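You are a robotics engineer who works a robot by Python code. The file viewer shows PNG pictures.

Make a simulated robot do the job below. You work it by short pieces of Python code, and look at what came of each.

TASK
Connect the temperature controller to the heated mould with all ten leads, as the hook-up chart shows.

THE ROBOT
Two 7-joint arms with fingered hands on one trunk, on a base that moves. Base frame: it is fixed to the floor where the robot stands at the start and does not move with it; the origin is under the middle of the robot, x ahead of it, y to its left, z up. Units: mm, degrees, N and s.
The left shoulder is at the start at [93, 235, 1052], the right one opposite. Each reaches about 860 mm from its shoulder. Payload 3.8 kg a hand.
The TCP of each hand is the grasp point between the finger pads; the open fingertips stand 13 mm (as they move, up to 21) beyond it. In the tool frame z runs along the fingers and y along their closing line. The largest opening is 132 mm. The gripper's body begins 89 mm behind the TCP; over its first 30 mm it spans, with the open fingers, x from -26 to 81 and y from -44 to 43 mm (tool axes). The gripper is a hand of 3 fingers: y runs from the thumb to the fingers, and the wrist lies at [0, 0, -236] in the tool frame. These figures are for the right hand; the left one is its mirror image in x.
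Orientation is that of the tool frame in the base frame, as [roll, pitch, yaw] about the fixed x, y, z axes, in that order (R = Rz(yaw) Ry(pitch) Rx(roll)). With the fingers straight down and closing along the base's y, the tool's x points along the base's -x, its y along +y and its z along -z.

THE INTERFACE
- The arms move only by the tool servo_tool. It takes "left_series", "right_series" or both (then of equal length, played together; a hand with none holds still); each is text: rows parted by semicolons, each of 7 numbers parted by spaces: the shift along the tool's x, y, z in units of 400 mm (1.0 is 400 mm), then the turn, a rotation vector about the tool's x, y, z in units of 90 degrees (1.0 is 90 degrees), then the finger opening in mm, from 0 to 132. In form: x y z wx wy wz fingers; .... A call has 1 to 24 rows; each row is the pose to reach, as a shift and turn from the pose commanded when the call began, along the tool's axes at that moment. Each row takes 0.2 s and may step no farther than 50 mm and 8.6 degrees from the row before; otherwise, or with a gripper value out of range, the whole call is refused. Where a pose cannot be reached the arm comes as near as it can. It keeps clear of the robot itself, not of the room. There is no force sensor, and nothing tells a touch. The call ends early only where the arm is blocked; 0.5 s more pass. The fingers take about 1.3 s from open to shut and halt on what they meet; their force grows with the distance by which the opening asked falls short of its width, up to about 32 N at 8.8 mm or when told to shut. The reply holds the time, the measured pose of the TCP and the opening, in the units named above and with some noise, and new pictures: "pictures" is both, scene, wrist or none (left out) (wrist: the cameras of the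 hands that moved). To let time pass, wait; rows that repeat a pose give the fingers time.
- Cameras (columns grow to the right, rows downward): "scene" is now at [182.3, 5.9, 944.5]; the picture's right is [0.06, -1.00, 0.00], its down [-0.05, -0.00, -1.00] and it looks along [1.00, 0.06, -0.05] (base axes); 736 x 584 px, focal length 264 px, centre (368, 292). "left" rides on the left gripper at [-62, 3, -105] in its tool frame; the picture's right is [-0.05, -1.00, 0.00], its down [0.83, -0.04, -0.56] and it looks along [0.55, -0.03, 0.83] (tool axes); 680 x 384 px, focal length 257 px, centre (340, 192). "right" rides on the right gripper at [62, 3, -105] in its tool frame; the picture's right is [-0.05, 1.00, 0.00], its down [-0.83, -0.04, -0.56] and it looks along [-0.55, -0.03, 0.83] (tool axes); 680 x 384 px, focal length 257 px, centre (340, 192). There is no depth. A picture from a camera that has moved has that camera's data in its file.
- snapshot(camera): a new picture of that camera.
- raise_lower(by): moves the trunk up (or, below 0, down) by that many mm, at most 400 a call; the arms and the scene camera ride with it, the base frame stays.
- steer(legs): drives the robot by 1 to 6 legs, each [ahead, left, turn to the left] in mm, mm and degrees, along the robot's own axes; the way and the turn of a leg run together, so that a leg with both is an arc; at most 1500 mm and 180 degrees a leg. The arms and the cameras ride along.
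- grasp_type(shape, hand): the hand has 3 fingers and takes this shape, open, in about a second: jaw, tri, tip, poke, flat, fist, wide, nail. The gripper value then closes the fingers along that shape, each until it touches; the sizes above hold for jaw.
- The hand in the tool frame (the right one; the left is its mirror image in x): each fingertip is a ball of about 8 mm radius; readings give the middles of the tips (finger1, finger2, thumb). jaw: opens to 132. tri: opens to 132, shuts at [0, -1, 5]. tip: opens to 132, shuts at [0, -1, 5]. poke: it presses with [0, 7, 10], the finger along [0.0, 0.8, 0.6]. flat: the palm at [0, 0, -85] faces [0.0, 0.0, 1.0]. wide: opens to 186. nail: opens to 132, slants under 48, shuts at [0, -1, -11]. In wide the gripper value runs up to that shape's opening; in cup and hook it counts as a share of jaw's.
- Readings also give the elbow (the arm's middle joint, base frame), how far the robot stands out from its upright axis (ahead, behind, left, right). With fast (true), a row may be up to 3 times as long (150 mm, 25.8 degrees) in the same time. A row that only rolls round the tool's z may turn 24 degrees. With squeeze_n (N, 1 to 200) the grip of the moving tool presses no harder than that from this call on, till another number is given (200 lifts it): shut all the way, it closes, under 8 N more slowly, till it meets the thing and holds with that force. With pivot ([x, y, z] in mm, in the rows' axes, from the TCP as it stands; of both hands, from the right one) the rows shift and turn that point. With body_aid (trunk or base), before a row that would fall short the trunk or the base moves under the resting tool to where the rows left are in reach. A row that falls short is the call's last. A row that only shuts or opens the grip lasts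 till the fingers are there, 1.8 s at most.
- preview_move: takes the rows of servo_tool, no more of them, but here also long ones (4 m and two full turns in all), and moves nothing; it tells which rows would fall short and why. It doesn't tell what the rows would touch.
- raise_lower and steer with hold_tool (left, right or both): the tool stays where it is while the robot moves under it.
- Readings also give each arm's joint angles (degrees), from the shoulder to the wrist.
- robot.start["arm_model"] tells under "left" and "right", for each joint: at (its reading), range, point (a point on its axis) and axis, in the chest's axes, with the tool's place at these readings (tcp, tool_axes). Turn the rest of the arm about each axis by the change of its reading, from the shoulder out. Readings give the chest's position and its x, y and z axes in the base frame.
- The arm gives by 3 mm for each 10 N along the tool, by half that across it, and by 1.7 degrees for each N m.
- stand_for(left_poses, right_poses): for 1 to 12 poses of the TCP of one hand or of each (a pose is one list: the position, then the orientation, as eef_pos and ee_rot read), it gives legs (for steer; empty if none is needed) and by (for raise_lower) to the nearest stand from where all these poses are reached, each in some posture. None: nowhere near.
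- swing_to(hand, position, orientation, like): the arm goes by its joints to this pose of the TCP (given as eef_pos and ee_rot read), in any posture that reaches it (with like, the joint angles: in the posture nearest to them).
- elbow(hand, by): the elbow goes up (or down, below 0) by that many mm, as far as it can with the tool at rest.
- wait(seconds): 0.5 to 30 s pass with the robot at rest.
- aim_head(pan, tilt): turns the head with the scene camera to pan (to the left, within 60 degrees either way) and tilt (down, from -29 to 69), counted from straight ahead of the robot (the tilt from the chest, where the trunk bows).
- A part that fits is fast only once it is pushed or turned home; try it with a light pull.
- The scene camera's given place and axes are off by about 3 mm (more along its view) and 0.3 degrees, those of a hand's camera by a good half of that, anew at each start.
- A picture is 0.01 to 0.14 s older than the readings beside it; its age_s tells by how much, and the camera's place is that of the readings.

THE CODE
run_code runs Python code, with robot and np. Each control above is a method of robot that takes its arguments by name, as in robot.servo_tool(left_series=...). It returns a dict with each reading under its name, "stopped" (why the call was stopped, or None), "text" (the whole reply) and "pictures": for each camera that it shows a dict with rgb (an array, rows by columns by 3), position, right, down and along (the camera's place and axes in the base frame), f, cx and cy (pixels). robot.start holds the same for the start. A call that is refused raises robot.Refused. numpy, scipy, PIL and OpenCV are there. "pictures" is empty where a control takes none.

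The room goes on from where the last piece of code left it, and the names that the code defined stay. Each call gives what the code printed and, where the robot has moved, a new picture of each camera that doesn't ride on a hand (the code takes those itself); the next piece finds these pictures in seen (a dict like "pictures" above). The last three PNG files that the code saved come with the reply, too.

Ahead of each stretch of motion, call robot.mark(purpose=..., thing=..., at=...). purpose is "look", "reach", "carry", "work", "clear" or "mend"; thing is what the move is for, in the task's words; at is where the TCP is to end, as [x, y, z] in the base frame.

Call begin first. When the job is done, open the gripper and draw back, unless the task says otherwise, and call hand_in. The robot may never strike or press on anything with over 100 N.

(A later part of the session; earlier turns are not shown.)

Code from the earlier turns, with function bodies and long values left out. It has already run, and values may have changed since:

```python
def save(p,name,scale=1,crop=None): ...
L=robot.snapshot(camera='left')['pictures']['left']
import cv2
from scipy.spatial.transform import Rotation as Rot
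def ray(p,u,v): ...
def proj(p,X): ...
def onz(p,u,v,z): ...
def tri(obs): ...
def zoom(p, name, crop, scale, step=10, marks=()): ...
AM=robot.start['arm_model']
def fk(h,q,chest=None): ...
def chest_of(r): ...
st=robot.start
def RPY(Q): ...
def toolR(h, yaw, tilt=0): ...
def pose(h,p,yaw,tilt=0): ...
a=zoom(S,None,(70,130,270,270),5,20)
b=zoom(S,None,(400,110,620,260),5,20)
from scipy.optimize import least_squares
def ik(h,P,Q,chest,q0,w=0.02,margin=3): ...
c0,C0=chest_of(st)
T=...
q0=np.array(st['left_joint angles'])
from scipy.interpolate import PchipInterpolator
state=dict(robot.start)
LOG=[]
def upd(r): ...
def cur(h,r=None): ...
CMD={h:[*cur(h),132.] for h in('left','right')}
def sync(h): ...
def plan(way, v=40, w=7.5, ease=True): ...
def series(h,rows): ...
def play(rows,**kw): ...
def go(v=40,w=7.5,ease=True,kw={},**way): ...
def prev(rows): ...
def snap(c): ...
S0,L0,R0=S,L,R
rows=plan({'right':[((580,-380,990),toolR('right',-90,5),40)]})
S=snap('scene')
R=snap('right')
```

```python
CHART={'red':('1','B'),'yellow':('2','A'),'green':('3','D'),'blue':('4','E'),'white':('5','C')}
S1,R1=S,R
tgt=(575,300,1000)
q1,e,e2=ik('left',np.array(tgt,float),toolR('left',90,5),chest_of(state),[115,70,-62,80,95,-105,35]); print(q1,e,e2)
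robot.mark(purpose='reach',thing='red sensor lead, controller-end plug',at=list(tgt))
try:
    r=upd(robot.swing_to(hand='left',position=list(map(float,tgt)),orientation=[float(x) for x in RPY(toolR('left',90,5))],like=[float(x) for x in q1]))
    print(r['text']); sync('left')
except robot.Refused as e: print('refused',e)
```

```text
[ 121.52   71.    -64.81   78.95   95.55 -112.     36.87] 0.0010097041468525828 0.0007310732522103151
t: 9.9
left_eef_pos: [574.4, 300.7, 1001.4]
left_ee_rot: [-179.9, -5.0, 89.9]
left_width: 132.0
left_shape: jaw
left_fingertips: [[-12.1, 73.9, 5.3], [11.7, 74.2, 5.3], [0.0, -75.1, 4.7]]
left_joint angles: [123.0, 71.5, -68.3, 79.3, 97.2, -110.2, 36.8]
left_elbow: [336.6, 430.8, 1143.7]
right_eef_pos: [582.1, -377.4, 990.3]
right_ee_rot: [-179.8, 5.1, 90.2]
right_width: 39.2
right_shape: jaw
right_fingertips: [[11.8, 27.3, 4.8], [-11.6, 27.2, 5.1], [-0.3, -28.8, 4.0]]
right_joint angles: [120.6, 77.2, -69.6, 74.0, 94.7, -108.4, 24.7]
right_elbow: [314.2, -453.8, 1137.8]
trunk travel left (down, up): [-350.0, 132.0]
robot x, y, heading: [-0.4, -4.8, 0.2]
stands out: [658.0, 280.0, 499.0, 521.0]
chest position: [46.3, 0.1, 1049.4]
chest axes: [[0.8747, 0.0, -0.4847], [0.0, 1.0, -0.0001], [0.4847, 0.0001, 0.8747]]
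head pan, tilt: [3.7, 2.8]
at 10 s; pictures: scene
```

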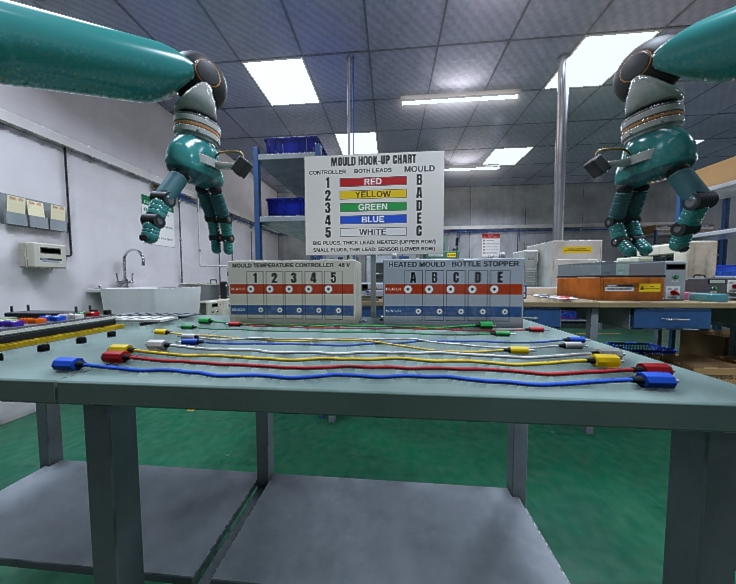

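```python
L1=snap('left'); S2=snap('scene'); R2=snap('right')
for i in range(4):
    p=robot.snapshot(camera='right')['pictures']['right']; print(p['position'],p['along'],p['right'])
robot.mark(purpose='reach',thing='red sensor lead',at=[730,-330,990])
r=upd(robot.steer(legs=[[150,50,0]])); print(r['text']); sync('left');sync('right')
S3=snap('scene');L3=snap('left');R3=snap('right')
save(L1,'a.png',2);save(L3,'l.png',2);save(R3,'r.png',2)
```

```text
[ 585.8 -307.  1088.9] [-0.03 -0.63 -0.78] [ 1.   -0.05 -0.  ]
[ 585.8 -307.  1088.9] [-0.03 -0.63 -0.78] [ 1.   -0.05 -0.  ]
[ 585.8 -307.  1088.9] [-0.03 -0.63 -0.78] [ 1.   -0.05 -0.  ]
[ 585.8 -307.  1088.9] [-0.03 -0.63 -0.78] [ 1.   -0.05 -0.  ]
t: 11.7
left_eef_pos: [728.4, 350.6, 998.8]
left_ee_rot: [-179.9, -5.1, 90.0]
left_width: 132.0
left_shape: jaw
left_fingertips: [[-12.1, 73.9, 5.3], [11.7, 74.2, 5.3], [0.0, -75.1, 4.7]]
left_joint angles: [123.0, 71.5, -68.4, 79.3, 97.2, -110.1, 36.9]
left_elbow: [488.0, 481.8, 1143.5]
right_eef_pos: [735.9, -327.7, 988.6]
right_ee_rot: [-179.8, 5.1, 90.3]
right_width: 39.2
right_shape: jaw
right_fingertips: [[11.8, 27.3, 4.8], [-11.6, 27.2, 5.1], [-0.3, -28.8, 4.0]]
right_joint angles: [120.6, 77.2, -69.6, 74.0, 94.7, -108.4, 24.7]
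right_elbow: [468.1, -408.4, 1138.2]
trunk travel left (down, up): [-351.0, 131.0]
robot x, y, heading: [152.0, 50.2, 0.0]
stands out: [659.0, 280.0, 499.0, 521.0]
chest position: [199.2, 50.0, 1049.0]
chest axes: [[0.8744, 0.0011, -0.4853], [-0.0014, 1.0, -0.0002], [0.4853, 0.0009, 0.8744]]
head pan, tilt: [3.7, 2.8]
at 12 s; pictures: scene, a.png, l.png, r.png
```

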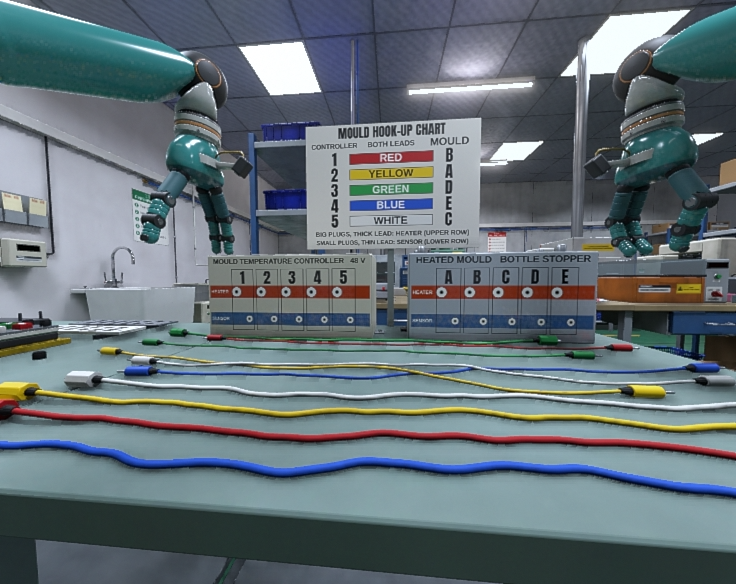

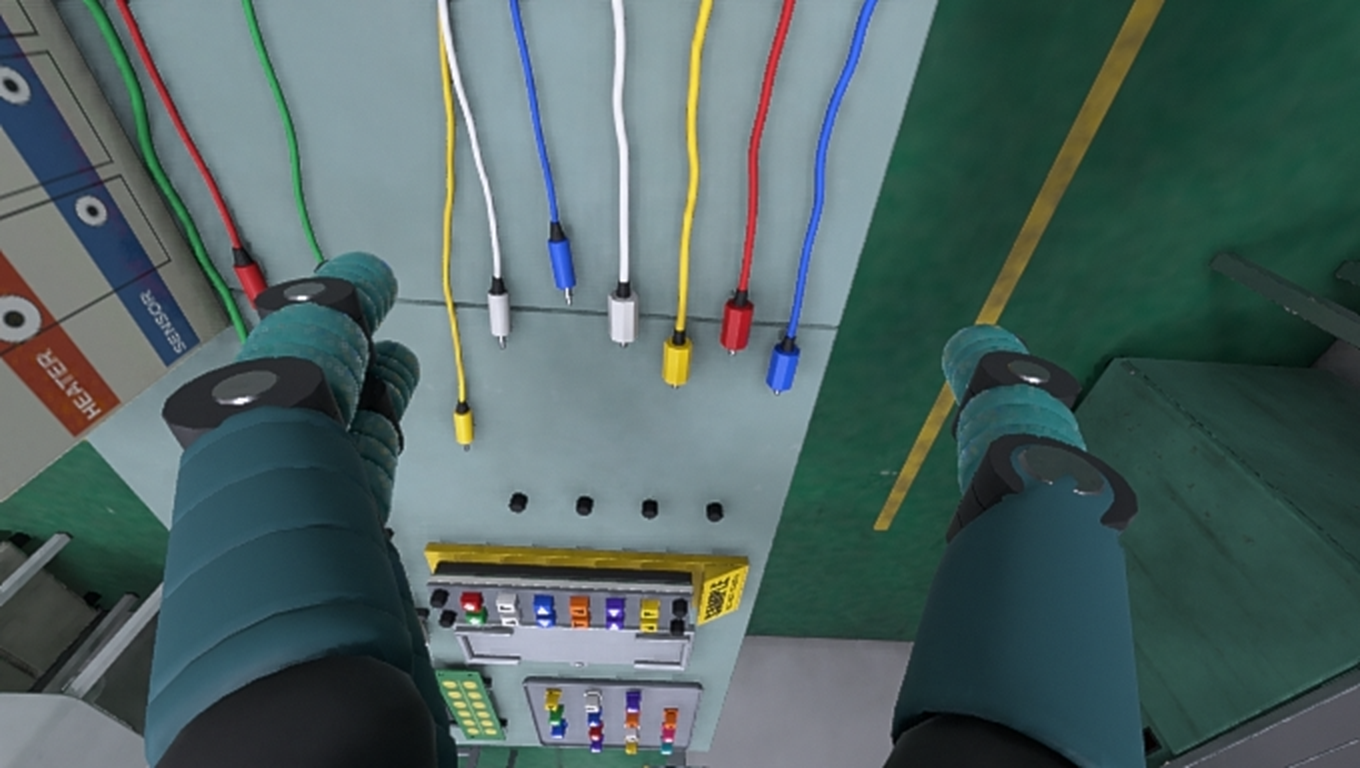

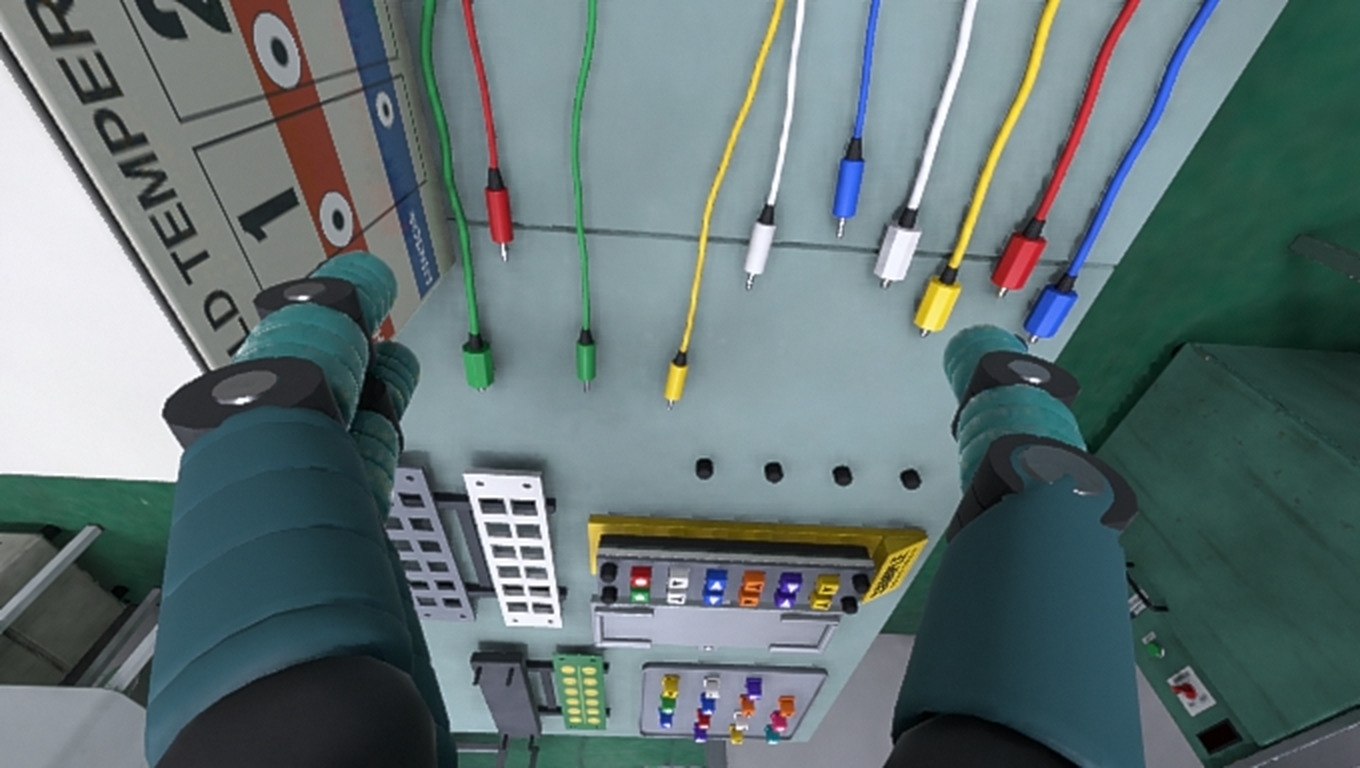

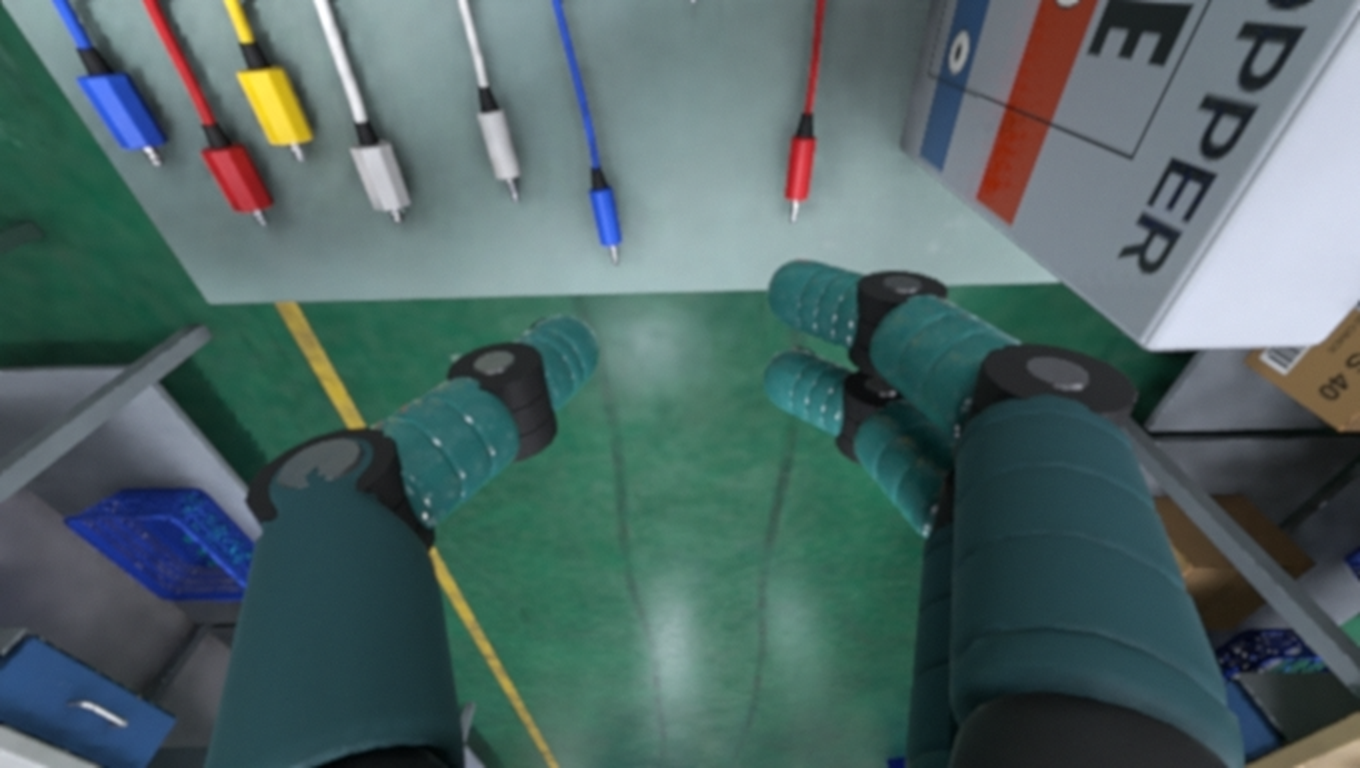

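```python
zoom(L3,'a.png',(180,20,320,210),6,10)
zoom(R3,'b.png',(370,0,560,130),7,10)
zoom(S3,'c.png',(160,240,400,370),6,10)
```

```text
at 12 s; pictures: a.png, b.png, c.png
```

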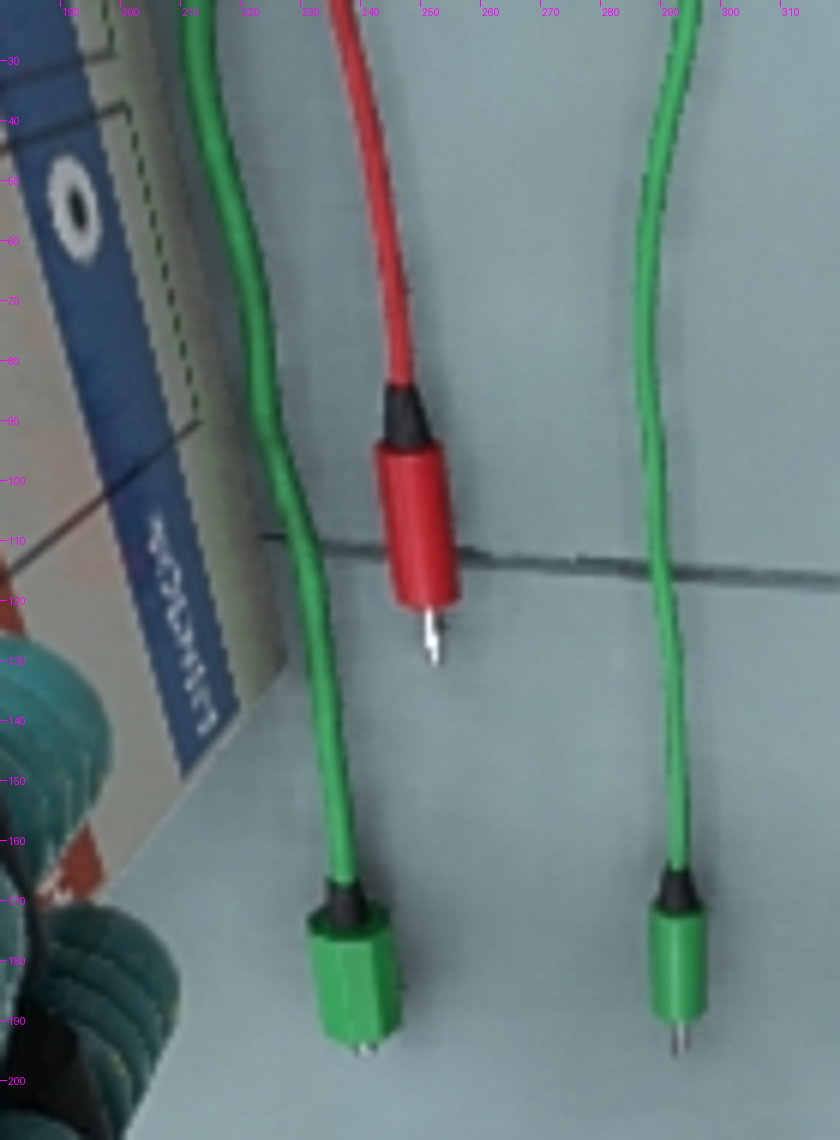

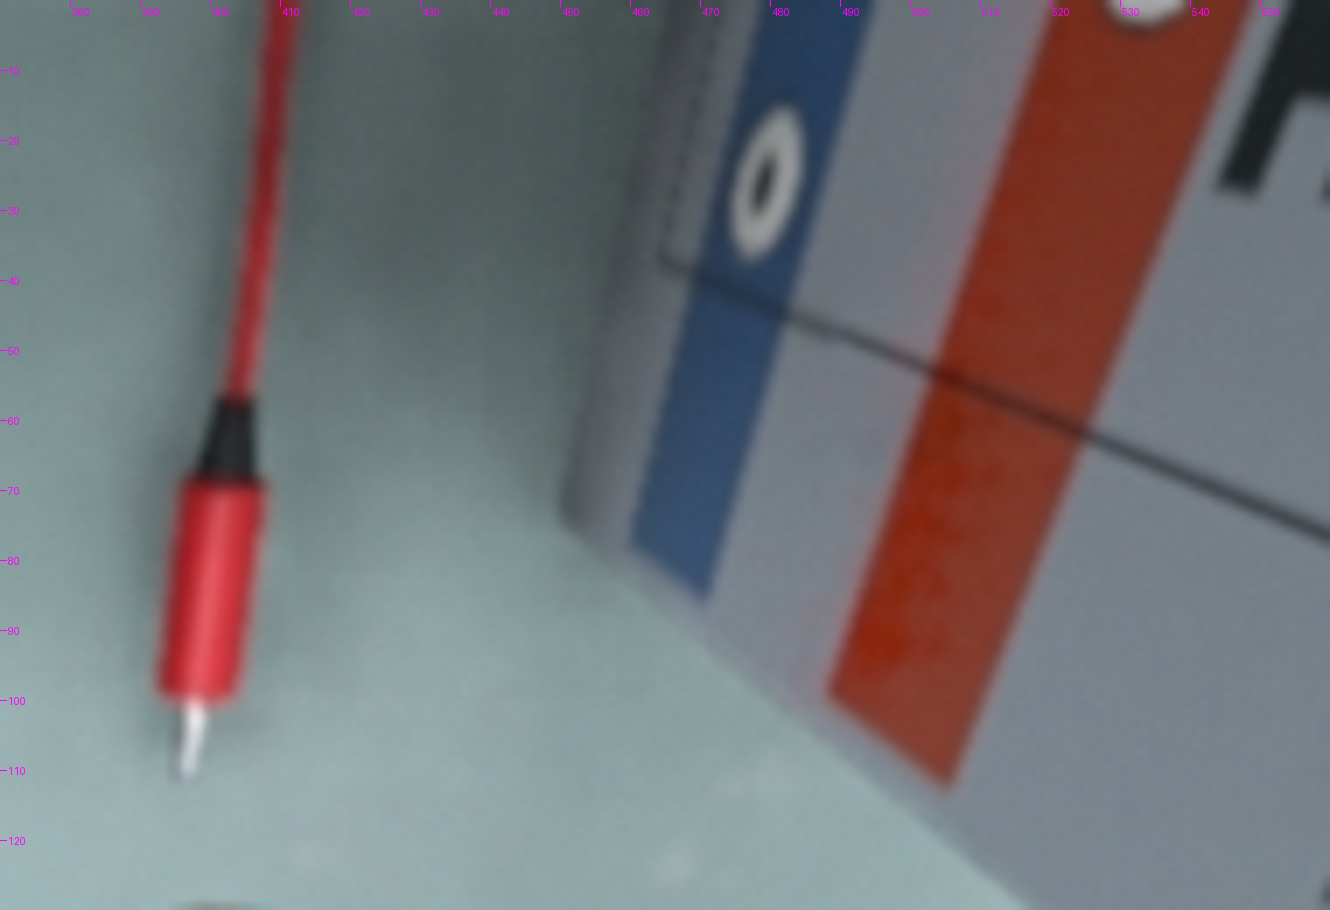

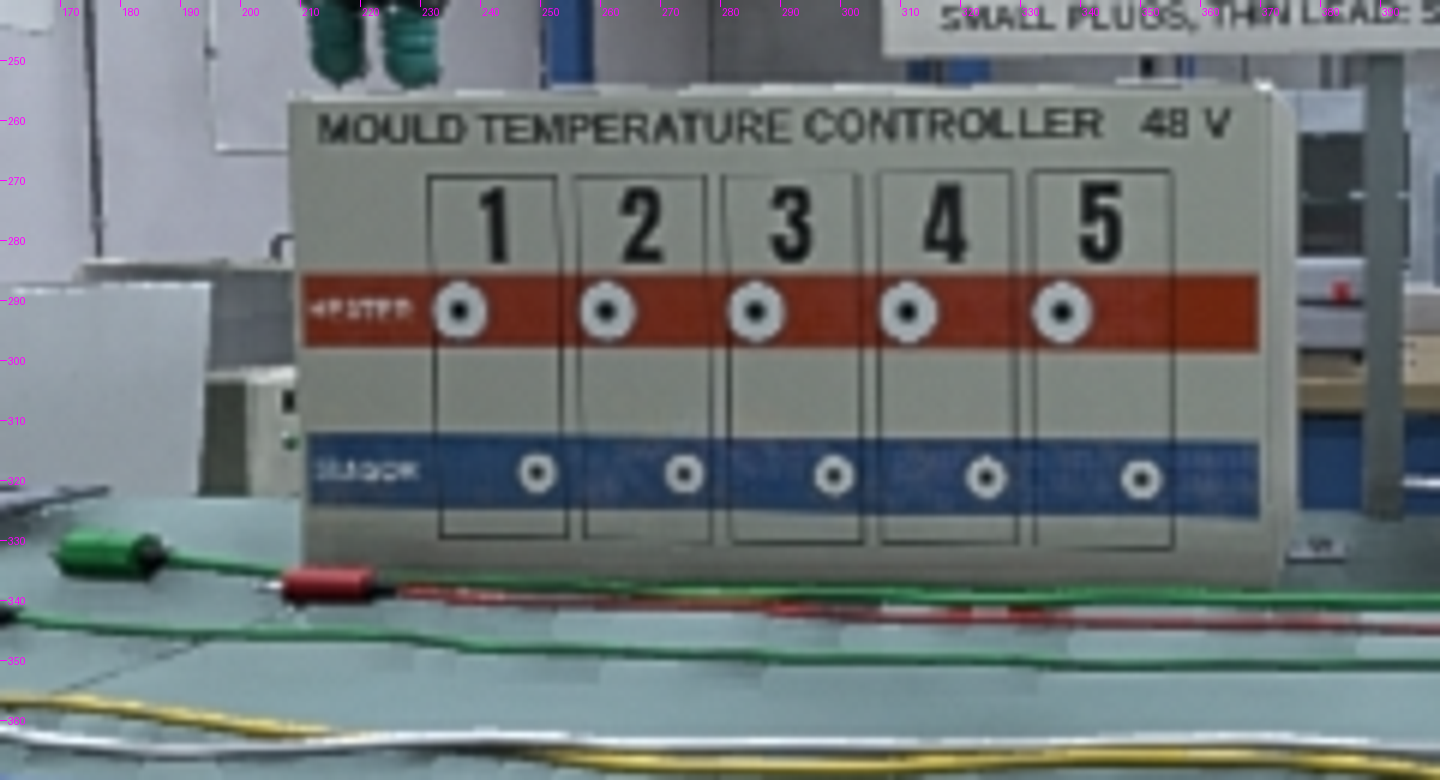

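```python
zoom(S3,'a.png',(400,240,640,370),6,10)
zoom(S3,'b.png',(200,345,560,400),4,20)
zoom(R3,'c.png',(20,0,330,140),5,10)
```

```text
at 12 s; pictures: a.png, b.png, c.png
```

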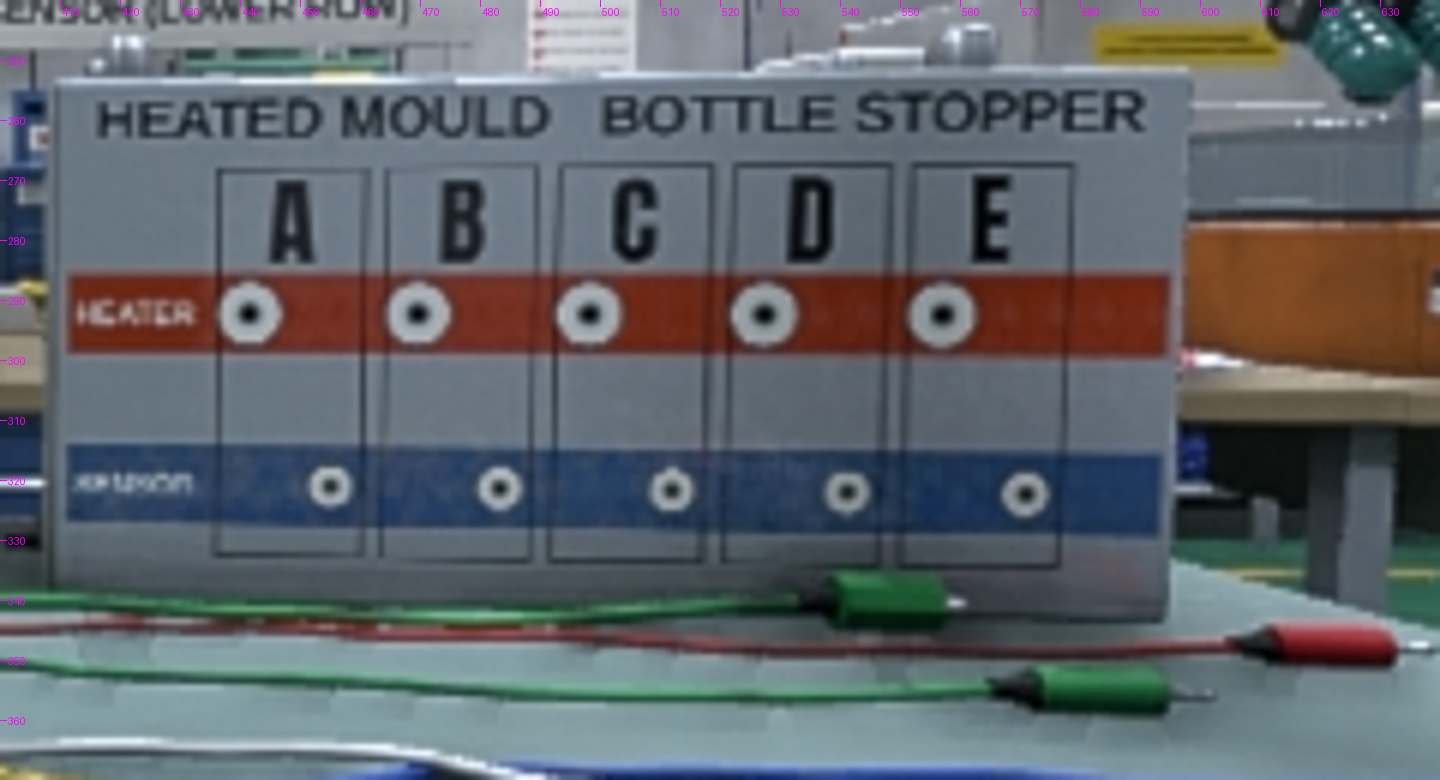

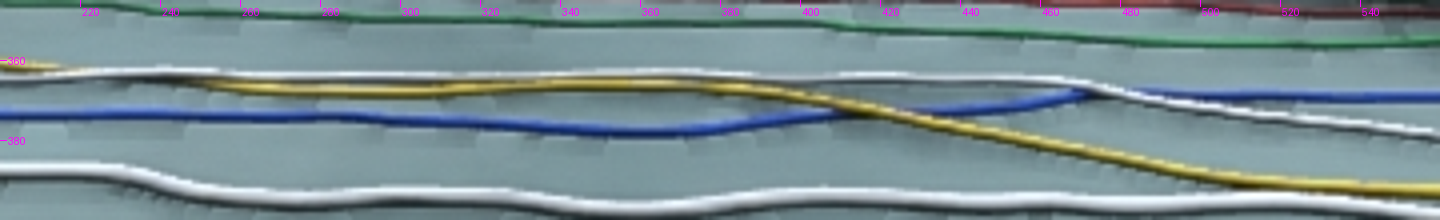

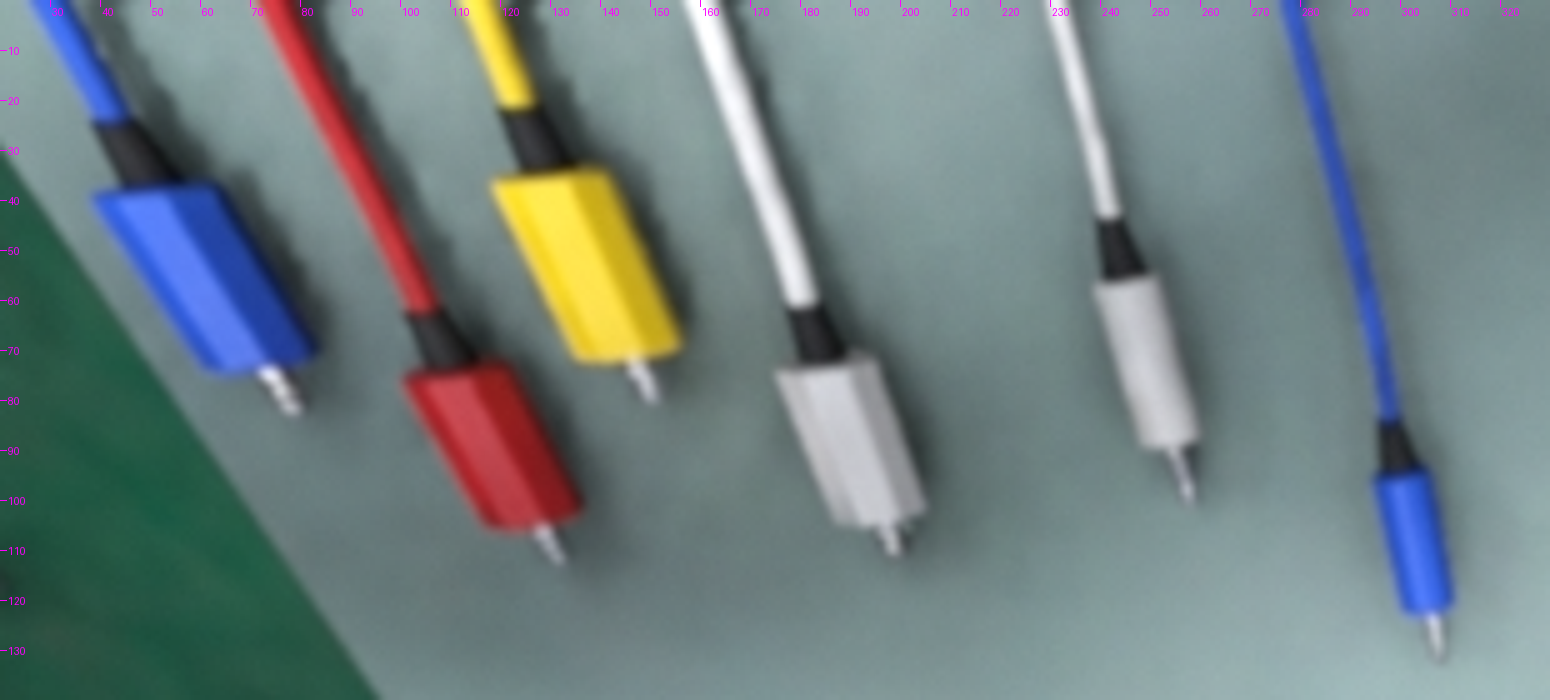

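```python
for p,c in((S0,'scene'),(L0,'left'),(R0,'right')): p['cam']=c
from scipy.ndimage import map_coordinates, binary_fill_holes, label, gaussian_filter
# model: [cx,cy,cyaw, mx,my,myaw, zh, zs, pitch, off]; origin = heater socket 3 / C
G=np.array([857,228,2.0, 837,-154,2.5, 920.,866.,51.,25.5])
NAMES=[b+r for b in '12345ABCDE' for r in 'hs']
def sock(n,G_=None):
    g=G if G_ is None else G_
    b=0 if n[0] in '12345' else 3; i=('12345'.find(n[0]) if b==0 else 'ABCDE'.find(n[0]))-2
    a=np.radians(g[b+2]); nrm=np.array([np.cos(a),-np.sin(a),0]); lft=np.array([np.sin(a),np.cos(a),0])
    s=-i*g[8]-(g[9] if n[1]=='s' else 0)
    return np.array([g[b],g[b+1],g[6] if n[1]=='h' else g[7]])+lft*s,nrm,lft
CAL={c:np.zeros(6) for c in('scene','left','right')}
def cor(p,cal=None,d=None):
    c=CAL[p['cam']] if cal is None else cal
    if d is not None: c=c+d
    M=np.array([p['right'],p['down'],p['along']]).T
    U,_,V=np.linalg.svd(M);M=U@V
    M2=M@Rot.from_rotvec(np.radians(c[3:])).as_matrix()
    q=dict(p); q['position']=p['position']+M@c[:3]; q['right'],q['down'],q['along']=M2.T; return q
def rect(p,X,e1,e2,half,res=0.25):
    g=np.arange(-half,half+1e-6,res); A,B=np.meshgrid(g,g)
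    W=X+A[...,None]*e1+B[...,None]*e2; uv=proj(p,W.reshape(-1,3)).reshape(*A.shape,2)
    im=np.stack([map_coordinates(p['rgb'][...,k].astype(float),[uv[...,1]-.5,uv[...,0]-.5],order=1,cval=-1) for k in range(3)],-1)
    return im,A,B
def find_ring(p,n,search=8):
    q=cor(p); X,nrm,lft=sock(n); r=10. if n[1]=='h' else 7.
    if (X-q['position'])@q['along']<30: return None
    im,A,B=rect(q,X,-lft,np.array([0,0,-1.]),r+search+4,0.4)
    w=im[...,2] if n[1]=='h' else im[...,0]
    w=im.min(-1)
    g=np.arange(-(r+2),r+2.01,0.4);a,b=np.meshgrid(g,g);d=np.hypot(a,b)
    ri=3.2 if n[1]=='h' else 2.3
    T=gaussian_filter(((d<r)&(d>ri)).astype(np.float32),2.0); mask=(d<r+2).astype(np.float32)
    m=cv2.matchTemplate(w.astype(np.float32),T,cv2.TM_CCOEFF_NORMED,mask=mask); m=np.nan_to_num(m,nan=-1,posinf=-1,neginf=-1)
    j,i=np.unravel_index(m.argmax(),m.shape)
    if not(0<i<m.shape[1]-1 and 0<j<m.shape[0]-1): return None
    if (w[j:j+T.shape[0],i:i+T.shape[1]][d<r+1]<0).any(): return None
    di=(m[j,i-1]-m[j,i+1])/(2*(m[j,i-1]-2*m[j,i]+m[j,i+1])); dj=(m[j-1,i]-m[j+1,i])/(2*(m[j-1,i]-2*m[j,i]+m[j+1,i]))
    a0=A[0,0]+(i+di)*0.4-g[0]; b0=B[0,0]+(j+dj)*0.4-g[0]
    return proj(q,X-lft*a0-np.array([0,0,b0])),m[j,i],(a0,b0)
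OBS=[]
def collect(p,search=8,thr=0.8,verbose=True):
    o={}
    for n in NAMES:
        f=find_ring(p,n,search)
        if f and f[1]>thr: o[n]=f[0]
        if f and verbose and f[1]>0.6: print(n,'%.2f'%f[1],np.round(f[2],1),end='; ')
    if verbose: print()
    return o
for p in (S0,S1,S2,S3,R0,L1,L3,R3):
    print(p['cam'],end=': '); o=collect(p,12); 
```

```text
scene: Ah 0.96 [-1.1 -0.4]; As 0.96 [-0.6  0. ]; Bh 0.96 [-0.6 -0.5]; Bs 0.95 [-0.3 -0.1]; Ch 0.94 [-0.2 -0.7]; Cs 0.95 [-0.1 -0.3]; Dh 0.95 [-0.1 -0.8]; Ds 0.94 [ 0.1 -0.6]; Eh 0.95 [-0.1 -1. ]; Es 0.95 [-0.2 -0.9]; 
scene: Ah 0.95 [-1.  -0.3]; As 0.95 [-0.6  0.3]; Bh 0.96 [-0.5 -0.5]; Bs 0.96 [-0.1  0.2]; Ch 0.94 [-0.1 -0.7]; Cs 0.96 [ 0.  -0.4]; Dh 0.95 [ 0.1 -0.8]; Ds 0.95 [ 0.  -0.7]; Eh 0.96 [ 0. -1.]; Es 0.95 [-0. -1.]; 
scene: Ah 0.96 [-1.  -0.1]; As 0.95 [-0.6  0.5]; Bh 0.96 [-0.5 -0.3]; Bs 0.96 [-0.2  0.2]; Ch 0.95 [-0.1 -0.5]; Cs 0.95 [ 0.1 -0.3]; Dh 0.95 [ 0.1 -0.7]; Ds 0.94 [ 0.1 -0.6]; Eh 0.95 [ 0.  -0.9]; Es 0.95 [-0.1 -1. ]; 
scene: Ah 0.97 [-1.7 -0. ]; As 0.96 [-1.6  0.3]; Bh 0.96 [-1.4 -0.2]; Bs 0.97 [-1.4  0. ]; Ch 0.97 [-1.6 -0.4]; Cs 0.96 [-1.5 -0.4]; Dh 0.97 [-1.7 -0.5]; Ds 0.96 [-1.9 -0.5]; Eh 0.96 [-2.1 -0.7]; Es 0.98 [-2.5 -0.8]; 
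right: As 0.95 [0.2 0.1]; Bs 0.93 [ 0.8 -0.5]; Cs 0.94 [ 1.2 -0.9]; Ds 0.94 [ 1.1 -1.6]; Es 0.93 [ 0.9 -2. ]; 
left: 
left: 
right:
at 12 s; pictures: none, as the robot has not moved
```

```python
print(tri([(S3,249.5,318.7),(L3,192.4,54.6),(L1,45.5,105)]))
print(tri([(S3,236.5,291.7),(L3,168.5,109.5),(L1,8,159.5)]))
print(tri([(S3,261,291.7),(L3,139,25.5)]))
print(tri([(S3,337,292),(S0,220+433/4,140+594/4)]), tri([(S3,337,292),(R0,1297/2,751/2)]))
print(tri([(S3,570.8,322.3),(R3,479.3,26.2)]))
```

```text
(array([847.7 , 329.08, 864.34]), [array([0.05, 0.3 ]), array([1.69, 0.99]), array([-2.46, -0.4 ])])
(array([847.52, 354.45, 918.66]), [array([0.21, 0.38]), array([2.84, 1.76]), array([-3.77, -0.47])])
(array([847.1 , 303.19, 919.7 ]), [array([ 0.32, -0.03]), array([0.93, 1.08])])
(array([838.58, 148.63, 920.29]), [array([ 0.08, -0.15]), array([-0.05,  0.13])]) (array([617.06, 122.58, 967.02]), [array([-13.75, -33.31]), array([-55.75, -44.08])])
(array([ 840.78, -285.55,  865.41]), [array([0.35, 0.11]), array([ 0.66, -0.77])])
at 12 s; pictures: none, as the robot has not moved
```

```python
G[:3]=[845,252,1.5]; G[3]=840; G[5]=1.5
OBS=[]
for p in (S0,S1,S2,S3,R0,L1,L3,R3):
    print(p['cam'],end=': '); o=collect(p,8); OBS.append((p,o))
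EXTRA={}   # free points: name -> list of (picture, u, v)
def ba(verbose=True,sp=0.7,sr=0.12):
    global G
    cams=['scene','left','right']; pics=[p for p,o in OBS]
    nx=list(EXTRA); X0=[tri([(cor(p),u,v) for p,u,v in EXTRA[n]])[0] for n in nx]
    idx={id(p):i for i,p in enumerate(pics)}
    NG=len(G)
    x0=np.r_[G,np.concatenate([CAL[c] for c in cams]),np.zeros(6*len(pics)),np.ravel(X0)]
    def f(x,det=False):
        g=x[:NG];cal={c:x[NG+6*i:NG+6*i+6] for i,c in enumerate(cams)};D=x[NG+18:NG+18+6*len(pics)].reshape(-1,6);XS=x[NG+18+6*len(pics):].reshape(-1,3)
        SK={n:sock(n,g)[0] for n in NAMES}
        res=[];qs=[]
        for (p,o),d in zip(OBS,D):
            q=cor(p,cal[p['cam']],d);qs.append(q)
            if o:
                e=proj(q,np.array([SK[n] for n in o]))-np.array(list(o.values()))
                res.append(e.ravel()/(0.15 if p['cam']=='scene' else 0.4))
                if det: print(p['cam'],len(o),'rms %.2f'%np.sqrt((e**2).mean()),d)
            res.append(d/np.array([sp]*3+[sr]*3))
        for n,X in zip(nx,XS):
            e=np.array([proj(qs[idx[id(p)]],X)-[u,v] for p,u,v in EXTRA[n]]); res.append(e.ravel()/0.6)
            if det: print(n,X,e.ravel())
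        for c in cams: res.append(cal[c]/(np.array([3,3,4,.3,.3,.3])*(1 if c=='scene' else .55)))
        return np.concatenate(res)
    s=least_squares(f,x0,loss='soft_l1',f_scale=2.5)
    G=s.x[:NG].copy()
    for i,c in enumerate(cams): CAL[c]=s.x[NG+6*i:NG+6*i+6].copy()
    for p,d in zip(pics,s.x[NG+18:NG+18+6*len(pics)].reshape(-1,6)): p['d']=d
    if verbose: f(s.x,True)
    sd=np.sqrt(np.diag(np.linalg.inv(s.jac.T@s.jac)))
    print('G',G,'\nsd',sd[:NG]); print(CAL); print(sd[NG:NG+18])
ba()
```

```text
scene: 1h 0.95 [-0.8  0.6]; 1s 0.92 [-0.2  0.9]; 2h 0.95 [-0.3  0.5]; 2s 0.94 [0.2 0.7]; 3h 0.95 [0.3 0.3]; 3s 0.95 [0.7 0.6]; 4h 0.94 [0.7 0.1]; 4s 0.94 [1.3 0.5]; 5h 0.95 [1.2 0.1]; 5s 0.94 [1.5 0.5]; Ah 0.96 [-0.9 -0.4]; As 0.96 [-0.3  0.2]; Bh 0.96 [-0.2 -0.4]; Bs 0.95 [0.3 0.1]; Ch 0.95 [ 0.5 -0.6]; Cs 0.96 [0.9 0.1]; Dh 0.95 [ 1.2 -0.7]; Ds 0.95 [ 1.6 -0.1]; Eh 0.96 [ 1.7 -0.8]; Es 0.95 [ 2.  -0.3]; 
scene: 1h 0.95 [-0.8  0.5]; 1s 0.92 [-0.2  0.9]; 2h 0.95 [-0.2  0.5]; 2s 0.94 [0.2 0.8]; 3h 0.95 [0.3 0.3]; 3s 0.94 [0.8 0.6]; 4h 0.94 [0.8 0.2]; 4s 0.94 [1.3 0.4]; 5h 0.95 [1.3 0.1]; 5s 0.96 [1.5 0.3]; Ah 0.95 [-0.8 -0.3]; As 0.95 [-0.3  0.5]; Bh 0.96 [-0.1 -0.4]; Bs 0.97 [0.4 0.5]; Ch 0.94 [ 0.6 -0.6]; Cs 0.95 [1. 0.]; Dh 0.95 [ 1.3 -0.7]; Ds 0.95 [ 1.5 -0.2]; Eh 0.96 [ 1.9 -0.8]; Es 0.96 [ 2.2 -0.4]; 
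scene: 1h 0.95 [-0.7  0.6]; 1s 0.92 [-0.2  0.9]; 2h 0.95 [-0.2  0.5]; 2s 0.94 [0.2 0.7]; 3h 0.95 [0.4 0.4]; 3s 0.94 [0.7 0.7]; 4h 0.94 [0.8 0.2]; 4s 0.94 [1.4 0.5]; 5h 0.95 [1.3 0.1]; 5s 0.96 [1.4 0.3]; Ah 0.96 [-0.8 -0.1]; As 0.95 [-0.3  0.7]; Bh 0.96 [-0.1 -0.3]; Bs 0.97 [0.3 0.5]; Ch 0.95 [ 0.6 -0.4]; Cs 0.96 [1.1 0.1]; Dh 0.95 [ 1.3 -0.5]; Ds 0.95 [ 1.7 -0.1]; Eh 0.96 [ 1.9 -0.7]; Es 0.96 [ 2.1 -0.3]; 
scene: 1h 0.96 [-0.6  0.8]; 1s 0.96 [-0.2  1.2]; 2h 0.96 [-0.1  0.6]; 2s 0.97 [0.2 0.8]; 3h 0.96 [0.2 0.6]; 3s 0.97 [0.4 0.6]; 4h 0.96 [0.5 0.5]; 4s 0.97 [0.7 0.6]; 5h 0.96 [0.7 0.3]; 5s 0.97 [0.9 0.4]; Ah 0.97 [-1.4  0. ]; As 0.96 [-1.1  0.6]; Bh 0.97 [-0.7 -0.1]; Bs 0.98 [-0.4  0.4]; Ch 0.97 [-0.4 -0.2]; Cs 0.96 [0.  0.2]; Dh 0.97 [ 0.2 -0.3]; Ds 0.96 [0.5 0.2]; Eh 0.97 [ 0.7 -0.4]; Es 0.98 [0.9 0. ]; 
right: As 0.95 [0.2 0.9]; Bs 0.93 [1.  0.7]; Cs 0.94 [1.7 0.7]; Ds 0.94 [2.3 0.5]; Es 0.93 [2.9 0.5]; 
left: 1s 0.96 [-1.9  3. ]; 
left: 1h 0.94 [ 1.3 -0.6]; 1s 0.94 [ 0.5 -1.7]; 2h 0.94 [ 0.3 -1.1]; 
right: Es 0.91 [ 3.6 -8.1]; 
scene 20 rms 0.02 [ 0.01  0.02  0.01 -0.01  0.    0.01]
scene 20 rms 0.03 [-0.02  0.02  0.08 -0.01 -0.    0.01]
scene 20 rms 0.03 [ 0.01  0.    0.06 -0.   -0.01  0.  ]
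scene 20 rms 0.03 [ 0.12  0.03 -0.17 -0.01 -0.    0.  ]
right 5 rms 0.05 [-0.01 -0.04  0.1   0.02  0.   -0.  ]
left 1 rms 0.09 [-0.13 -0.38 -0.28  0.06 -0.06  0.05]
left 3 rms 0.13 [-0.03  0.64  0.14 -0.04  0.   -0.04]
right 1 rms 0.03 [-0.16 -0.06  0.05  0.   -0.02 -0.01]
G [ 850.84  252.48    1.25  842.46 -156.86    1.13  916.74  861.83   51.93   25.92] 
sd [1.68 1.61 0.24 1.52 1.18 0.26 1.76 1.83 0.16 0.11]
{'scene': array([ 2.27,  1.31, -0.44, -0.16, -0.06,  0.14]), 'left': array([-0.89,  1.35, -1.39,  0.03, -0.1 ,  0.01]), 'right': array([-0.99, -0.59,  1.49,  0.05, -0.03, -0.03])}
[1.71 2.05 1.66 0.16 0.15 0.06 1.46 1.5  1.69 0.15 0.15 0.15 1.23 1.31 1.52 0.14 0.14 0.14]
at 12 s; pictures: none, as the robot has not moved
```

```python
def C_(p): return cor(p,None,p.get('d'))
def T_(*obs): 
    X,e=tri([(C_(p),u,v) for p,u,v in obs]); return X,np.round(np.ravel(e),1)
a=T_((L3,246.7,84.2),(S3,225,338.3),(L1,118.5,124.5));b=T_((L3,252.3,130.5),(S3,203.5,337.3));print('red s L',a,b,np.linalg.norm(a[0]-b[0]))
a=T_((R3,403.6,56.7),(S3,604.5,347.2));b=T_((R3,396.8,110.3),(S3,638.5,347.7),(R2,577.5,46.5));print('red s R',a,b,np.linalg.norm(a[0]-b[0]))
a=T_((R0,290.5,323),(S3,533,340.3));b=T_((R0,265.5,323.2),(S3,561,340.2));print('green h R',a,b,np.linalg.norm(a[0]-b[0]))
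print('green h L',T_((L3,237.4,167.3),(S3,187.5,333)))
print('mould corner',T_((R3,450.3,74),(S3,594.3,343.3),(R0,233,324.5)))
print('mould top',T_((R3,572.5,173.5),(S3,598,252.5)))
print('ctl corner',T_((L3,227.5,130.5),(L1,114,163)))
print('blue sL cone',T_((L3,428.5,69.5),(L1,277.5,111.5)),'white hL cone',T_((L3,454.5,104),(L1,312,141)),'blue hL cone',T_((L3,536,137),(L1,395,168.5)))
# finger joint caps in the right hand's tool frame (opening 39)
P,Q=cur('right'); q=C_(R3)
def intool(p,h,u,v,x=None,z=None,PQ=None):
    P,Q=PQ or cur(h,p['state']); o,d=ray(C_(p),u,v); o=Q.T@(o-P);d=Q.T@d
    return o+d*((x-o[0])/d[0] if x is not None else (z-o[2])/d[2])
print('cam in tool',Q.T@(q['position']-P))
for n,(u,v,xs) in dict(f_dist=(451.5,142,(21,22,23)),f_mid=(529,186,(22,24,25)),t_dist=(247,181,(9,10,11)),t_mid=(157,229,(10,12,13))).items():
    print(n,[intool(R3,'right',u,v,x=x) for x in xs])
tips=[P+Q@np.array(t) for t in state['right_fingertips']]
zoom(R3,'a.png',(100,100,600,300),3,20,marks=[proj(q,t) for t in tips])
P,Q=cur('left');tips=[P+Q@np.array(t) for t in state['left_fingertips']]
zoom(L3,'b.png',(70,100,600,300),3,20,marks=[proj(C_(L3),t) for t in tips])
zoom(S3,'c.png',(570,120,736,270),7,10)
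```

```text
red s L (array([822.7 , 363.11, 828.12]), array([ 0.5,  1.1,  0.8, -0.1,  0.6,  0.1])) (array([825.69, 411.72, 828.61]), array([-0.5, -0.7, -0.5, -0. ])) 48.7014731147151
red s R (array([ 793.78, -310.83,  828.18]), array([ 0.3, -0.4,  0.3,  0. ])) (array([ 791.48, -360.  ,  829.29]), array([-0.2, -0.2, -0.8, -0.3, -1.3,  1.1])) 49.234531749701624
green h R (array([ 827.67, -214.34,  830.17]), array([0.2, 0.2, 0.2, 0.2])) (array([ 822.18, -259.39,  832.29]), array([0.1, 0.2, 0.2, 0.2])) 45.437162626269135
green h L (array([850.64, 462.56, 831.15]), array([0.3, 0.3, 0.3, 0. ]))
mould corner (array([ 840.73, -329.28,  822.87]), array([-0.3, -0.1, -0.2,  0.3, -0.2,  0.4]))
mould top (array([ 841.38, -329.73,  989.23]), array([ 0.2, -0.1,  0.1, -0. ]))
ctl corner (array([853.05, 414.37, 829.22]), array([ 0.2,  0.5, -0.3, -0.5]))
blue sL cone (array([642.36, 339.  , 827.64]), array([ 0. ,  0.3, -0.1, -0.2])) white hL cone (array([605.55, 371.68, 828.21]), array([ 0.1,  0.9, -0.2, -0.8])) blue hL cone (array([502.61, 402.3 , 832.52]), array([ 0.1,  0.7, -0.1, -0.6]))
cam in tool [  60.86    2.64 -103.12]
f_dist [array([ 21.  ,  42.07, -13.01]), array([ 22.  ,  41.08, -15.27]), array([ 23.  ,  40.1 , -17.53])]
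f_mid [array([ 22.  ,  50.42, -45.84]), array([ 24.  ,  47.96, -48.78]), array([ 25.  ,  46.73, -50.26])]
t_dist [array([  9.  , -37.66, -14.59]), array([ 10.  , -36.89, -16.3 ]), array([ 11.  , -36.11, -18.  ])]
t_mid [array([ 10.  , -56.91, -43.25]), array([ 12.  , -54.56, -45.6 ]), array([ 13.  , -53.39, -46.78])]
at 12 s; pictures: a.png, b.png, c.png
```

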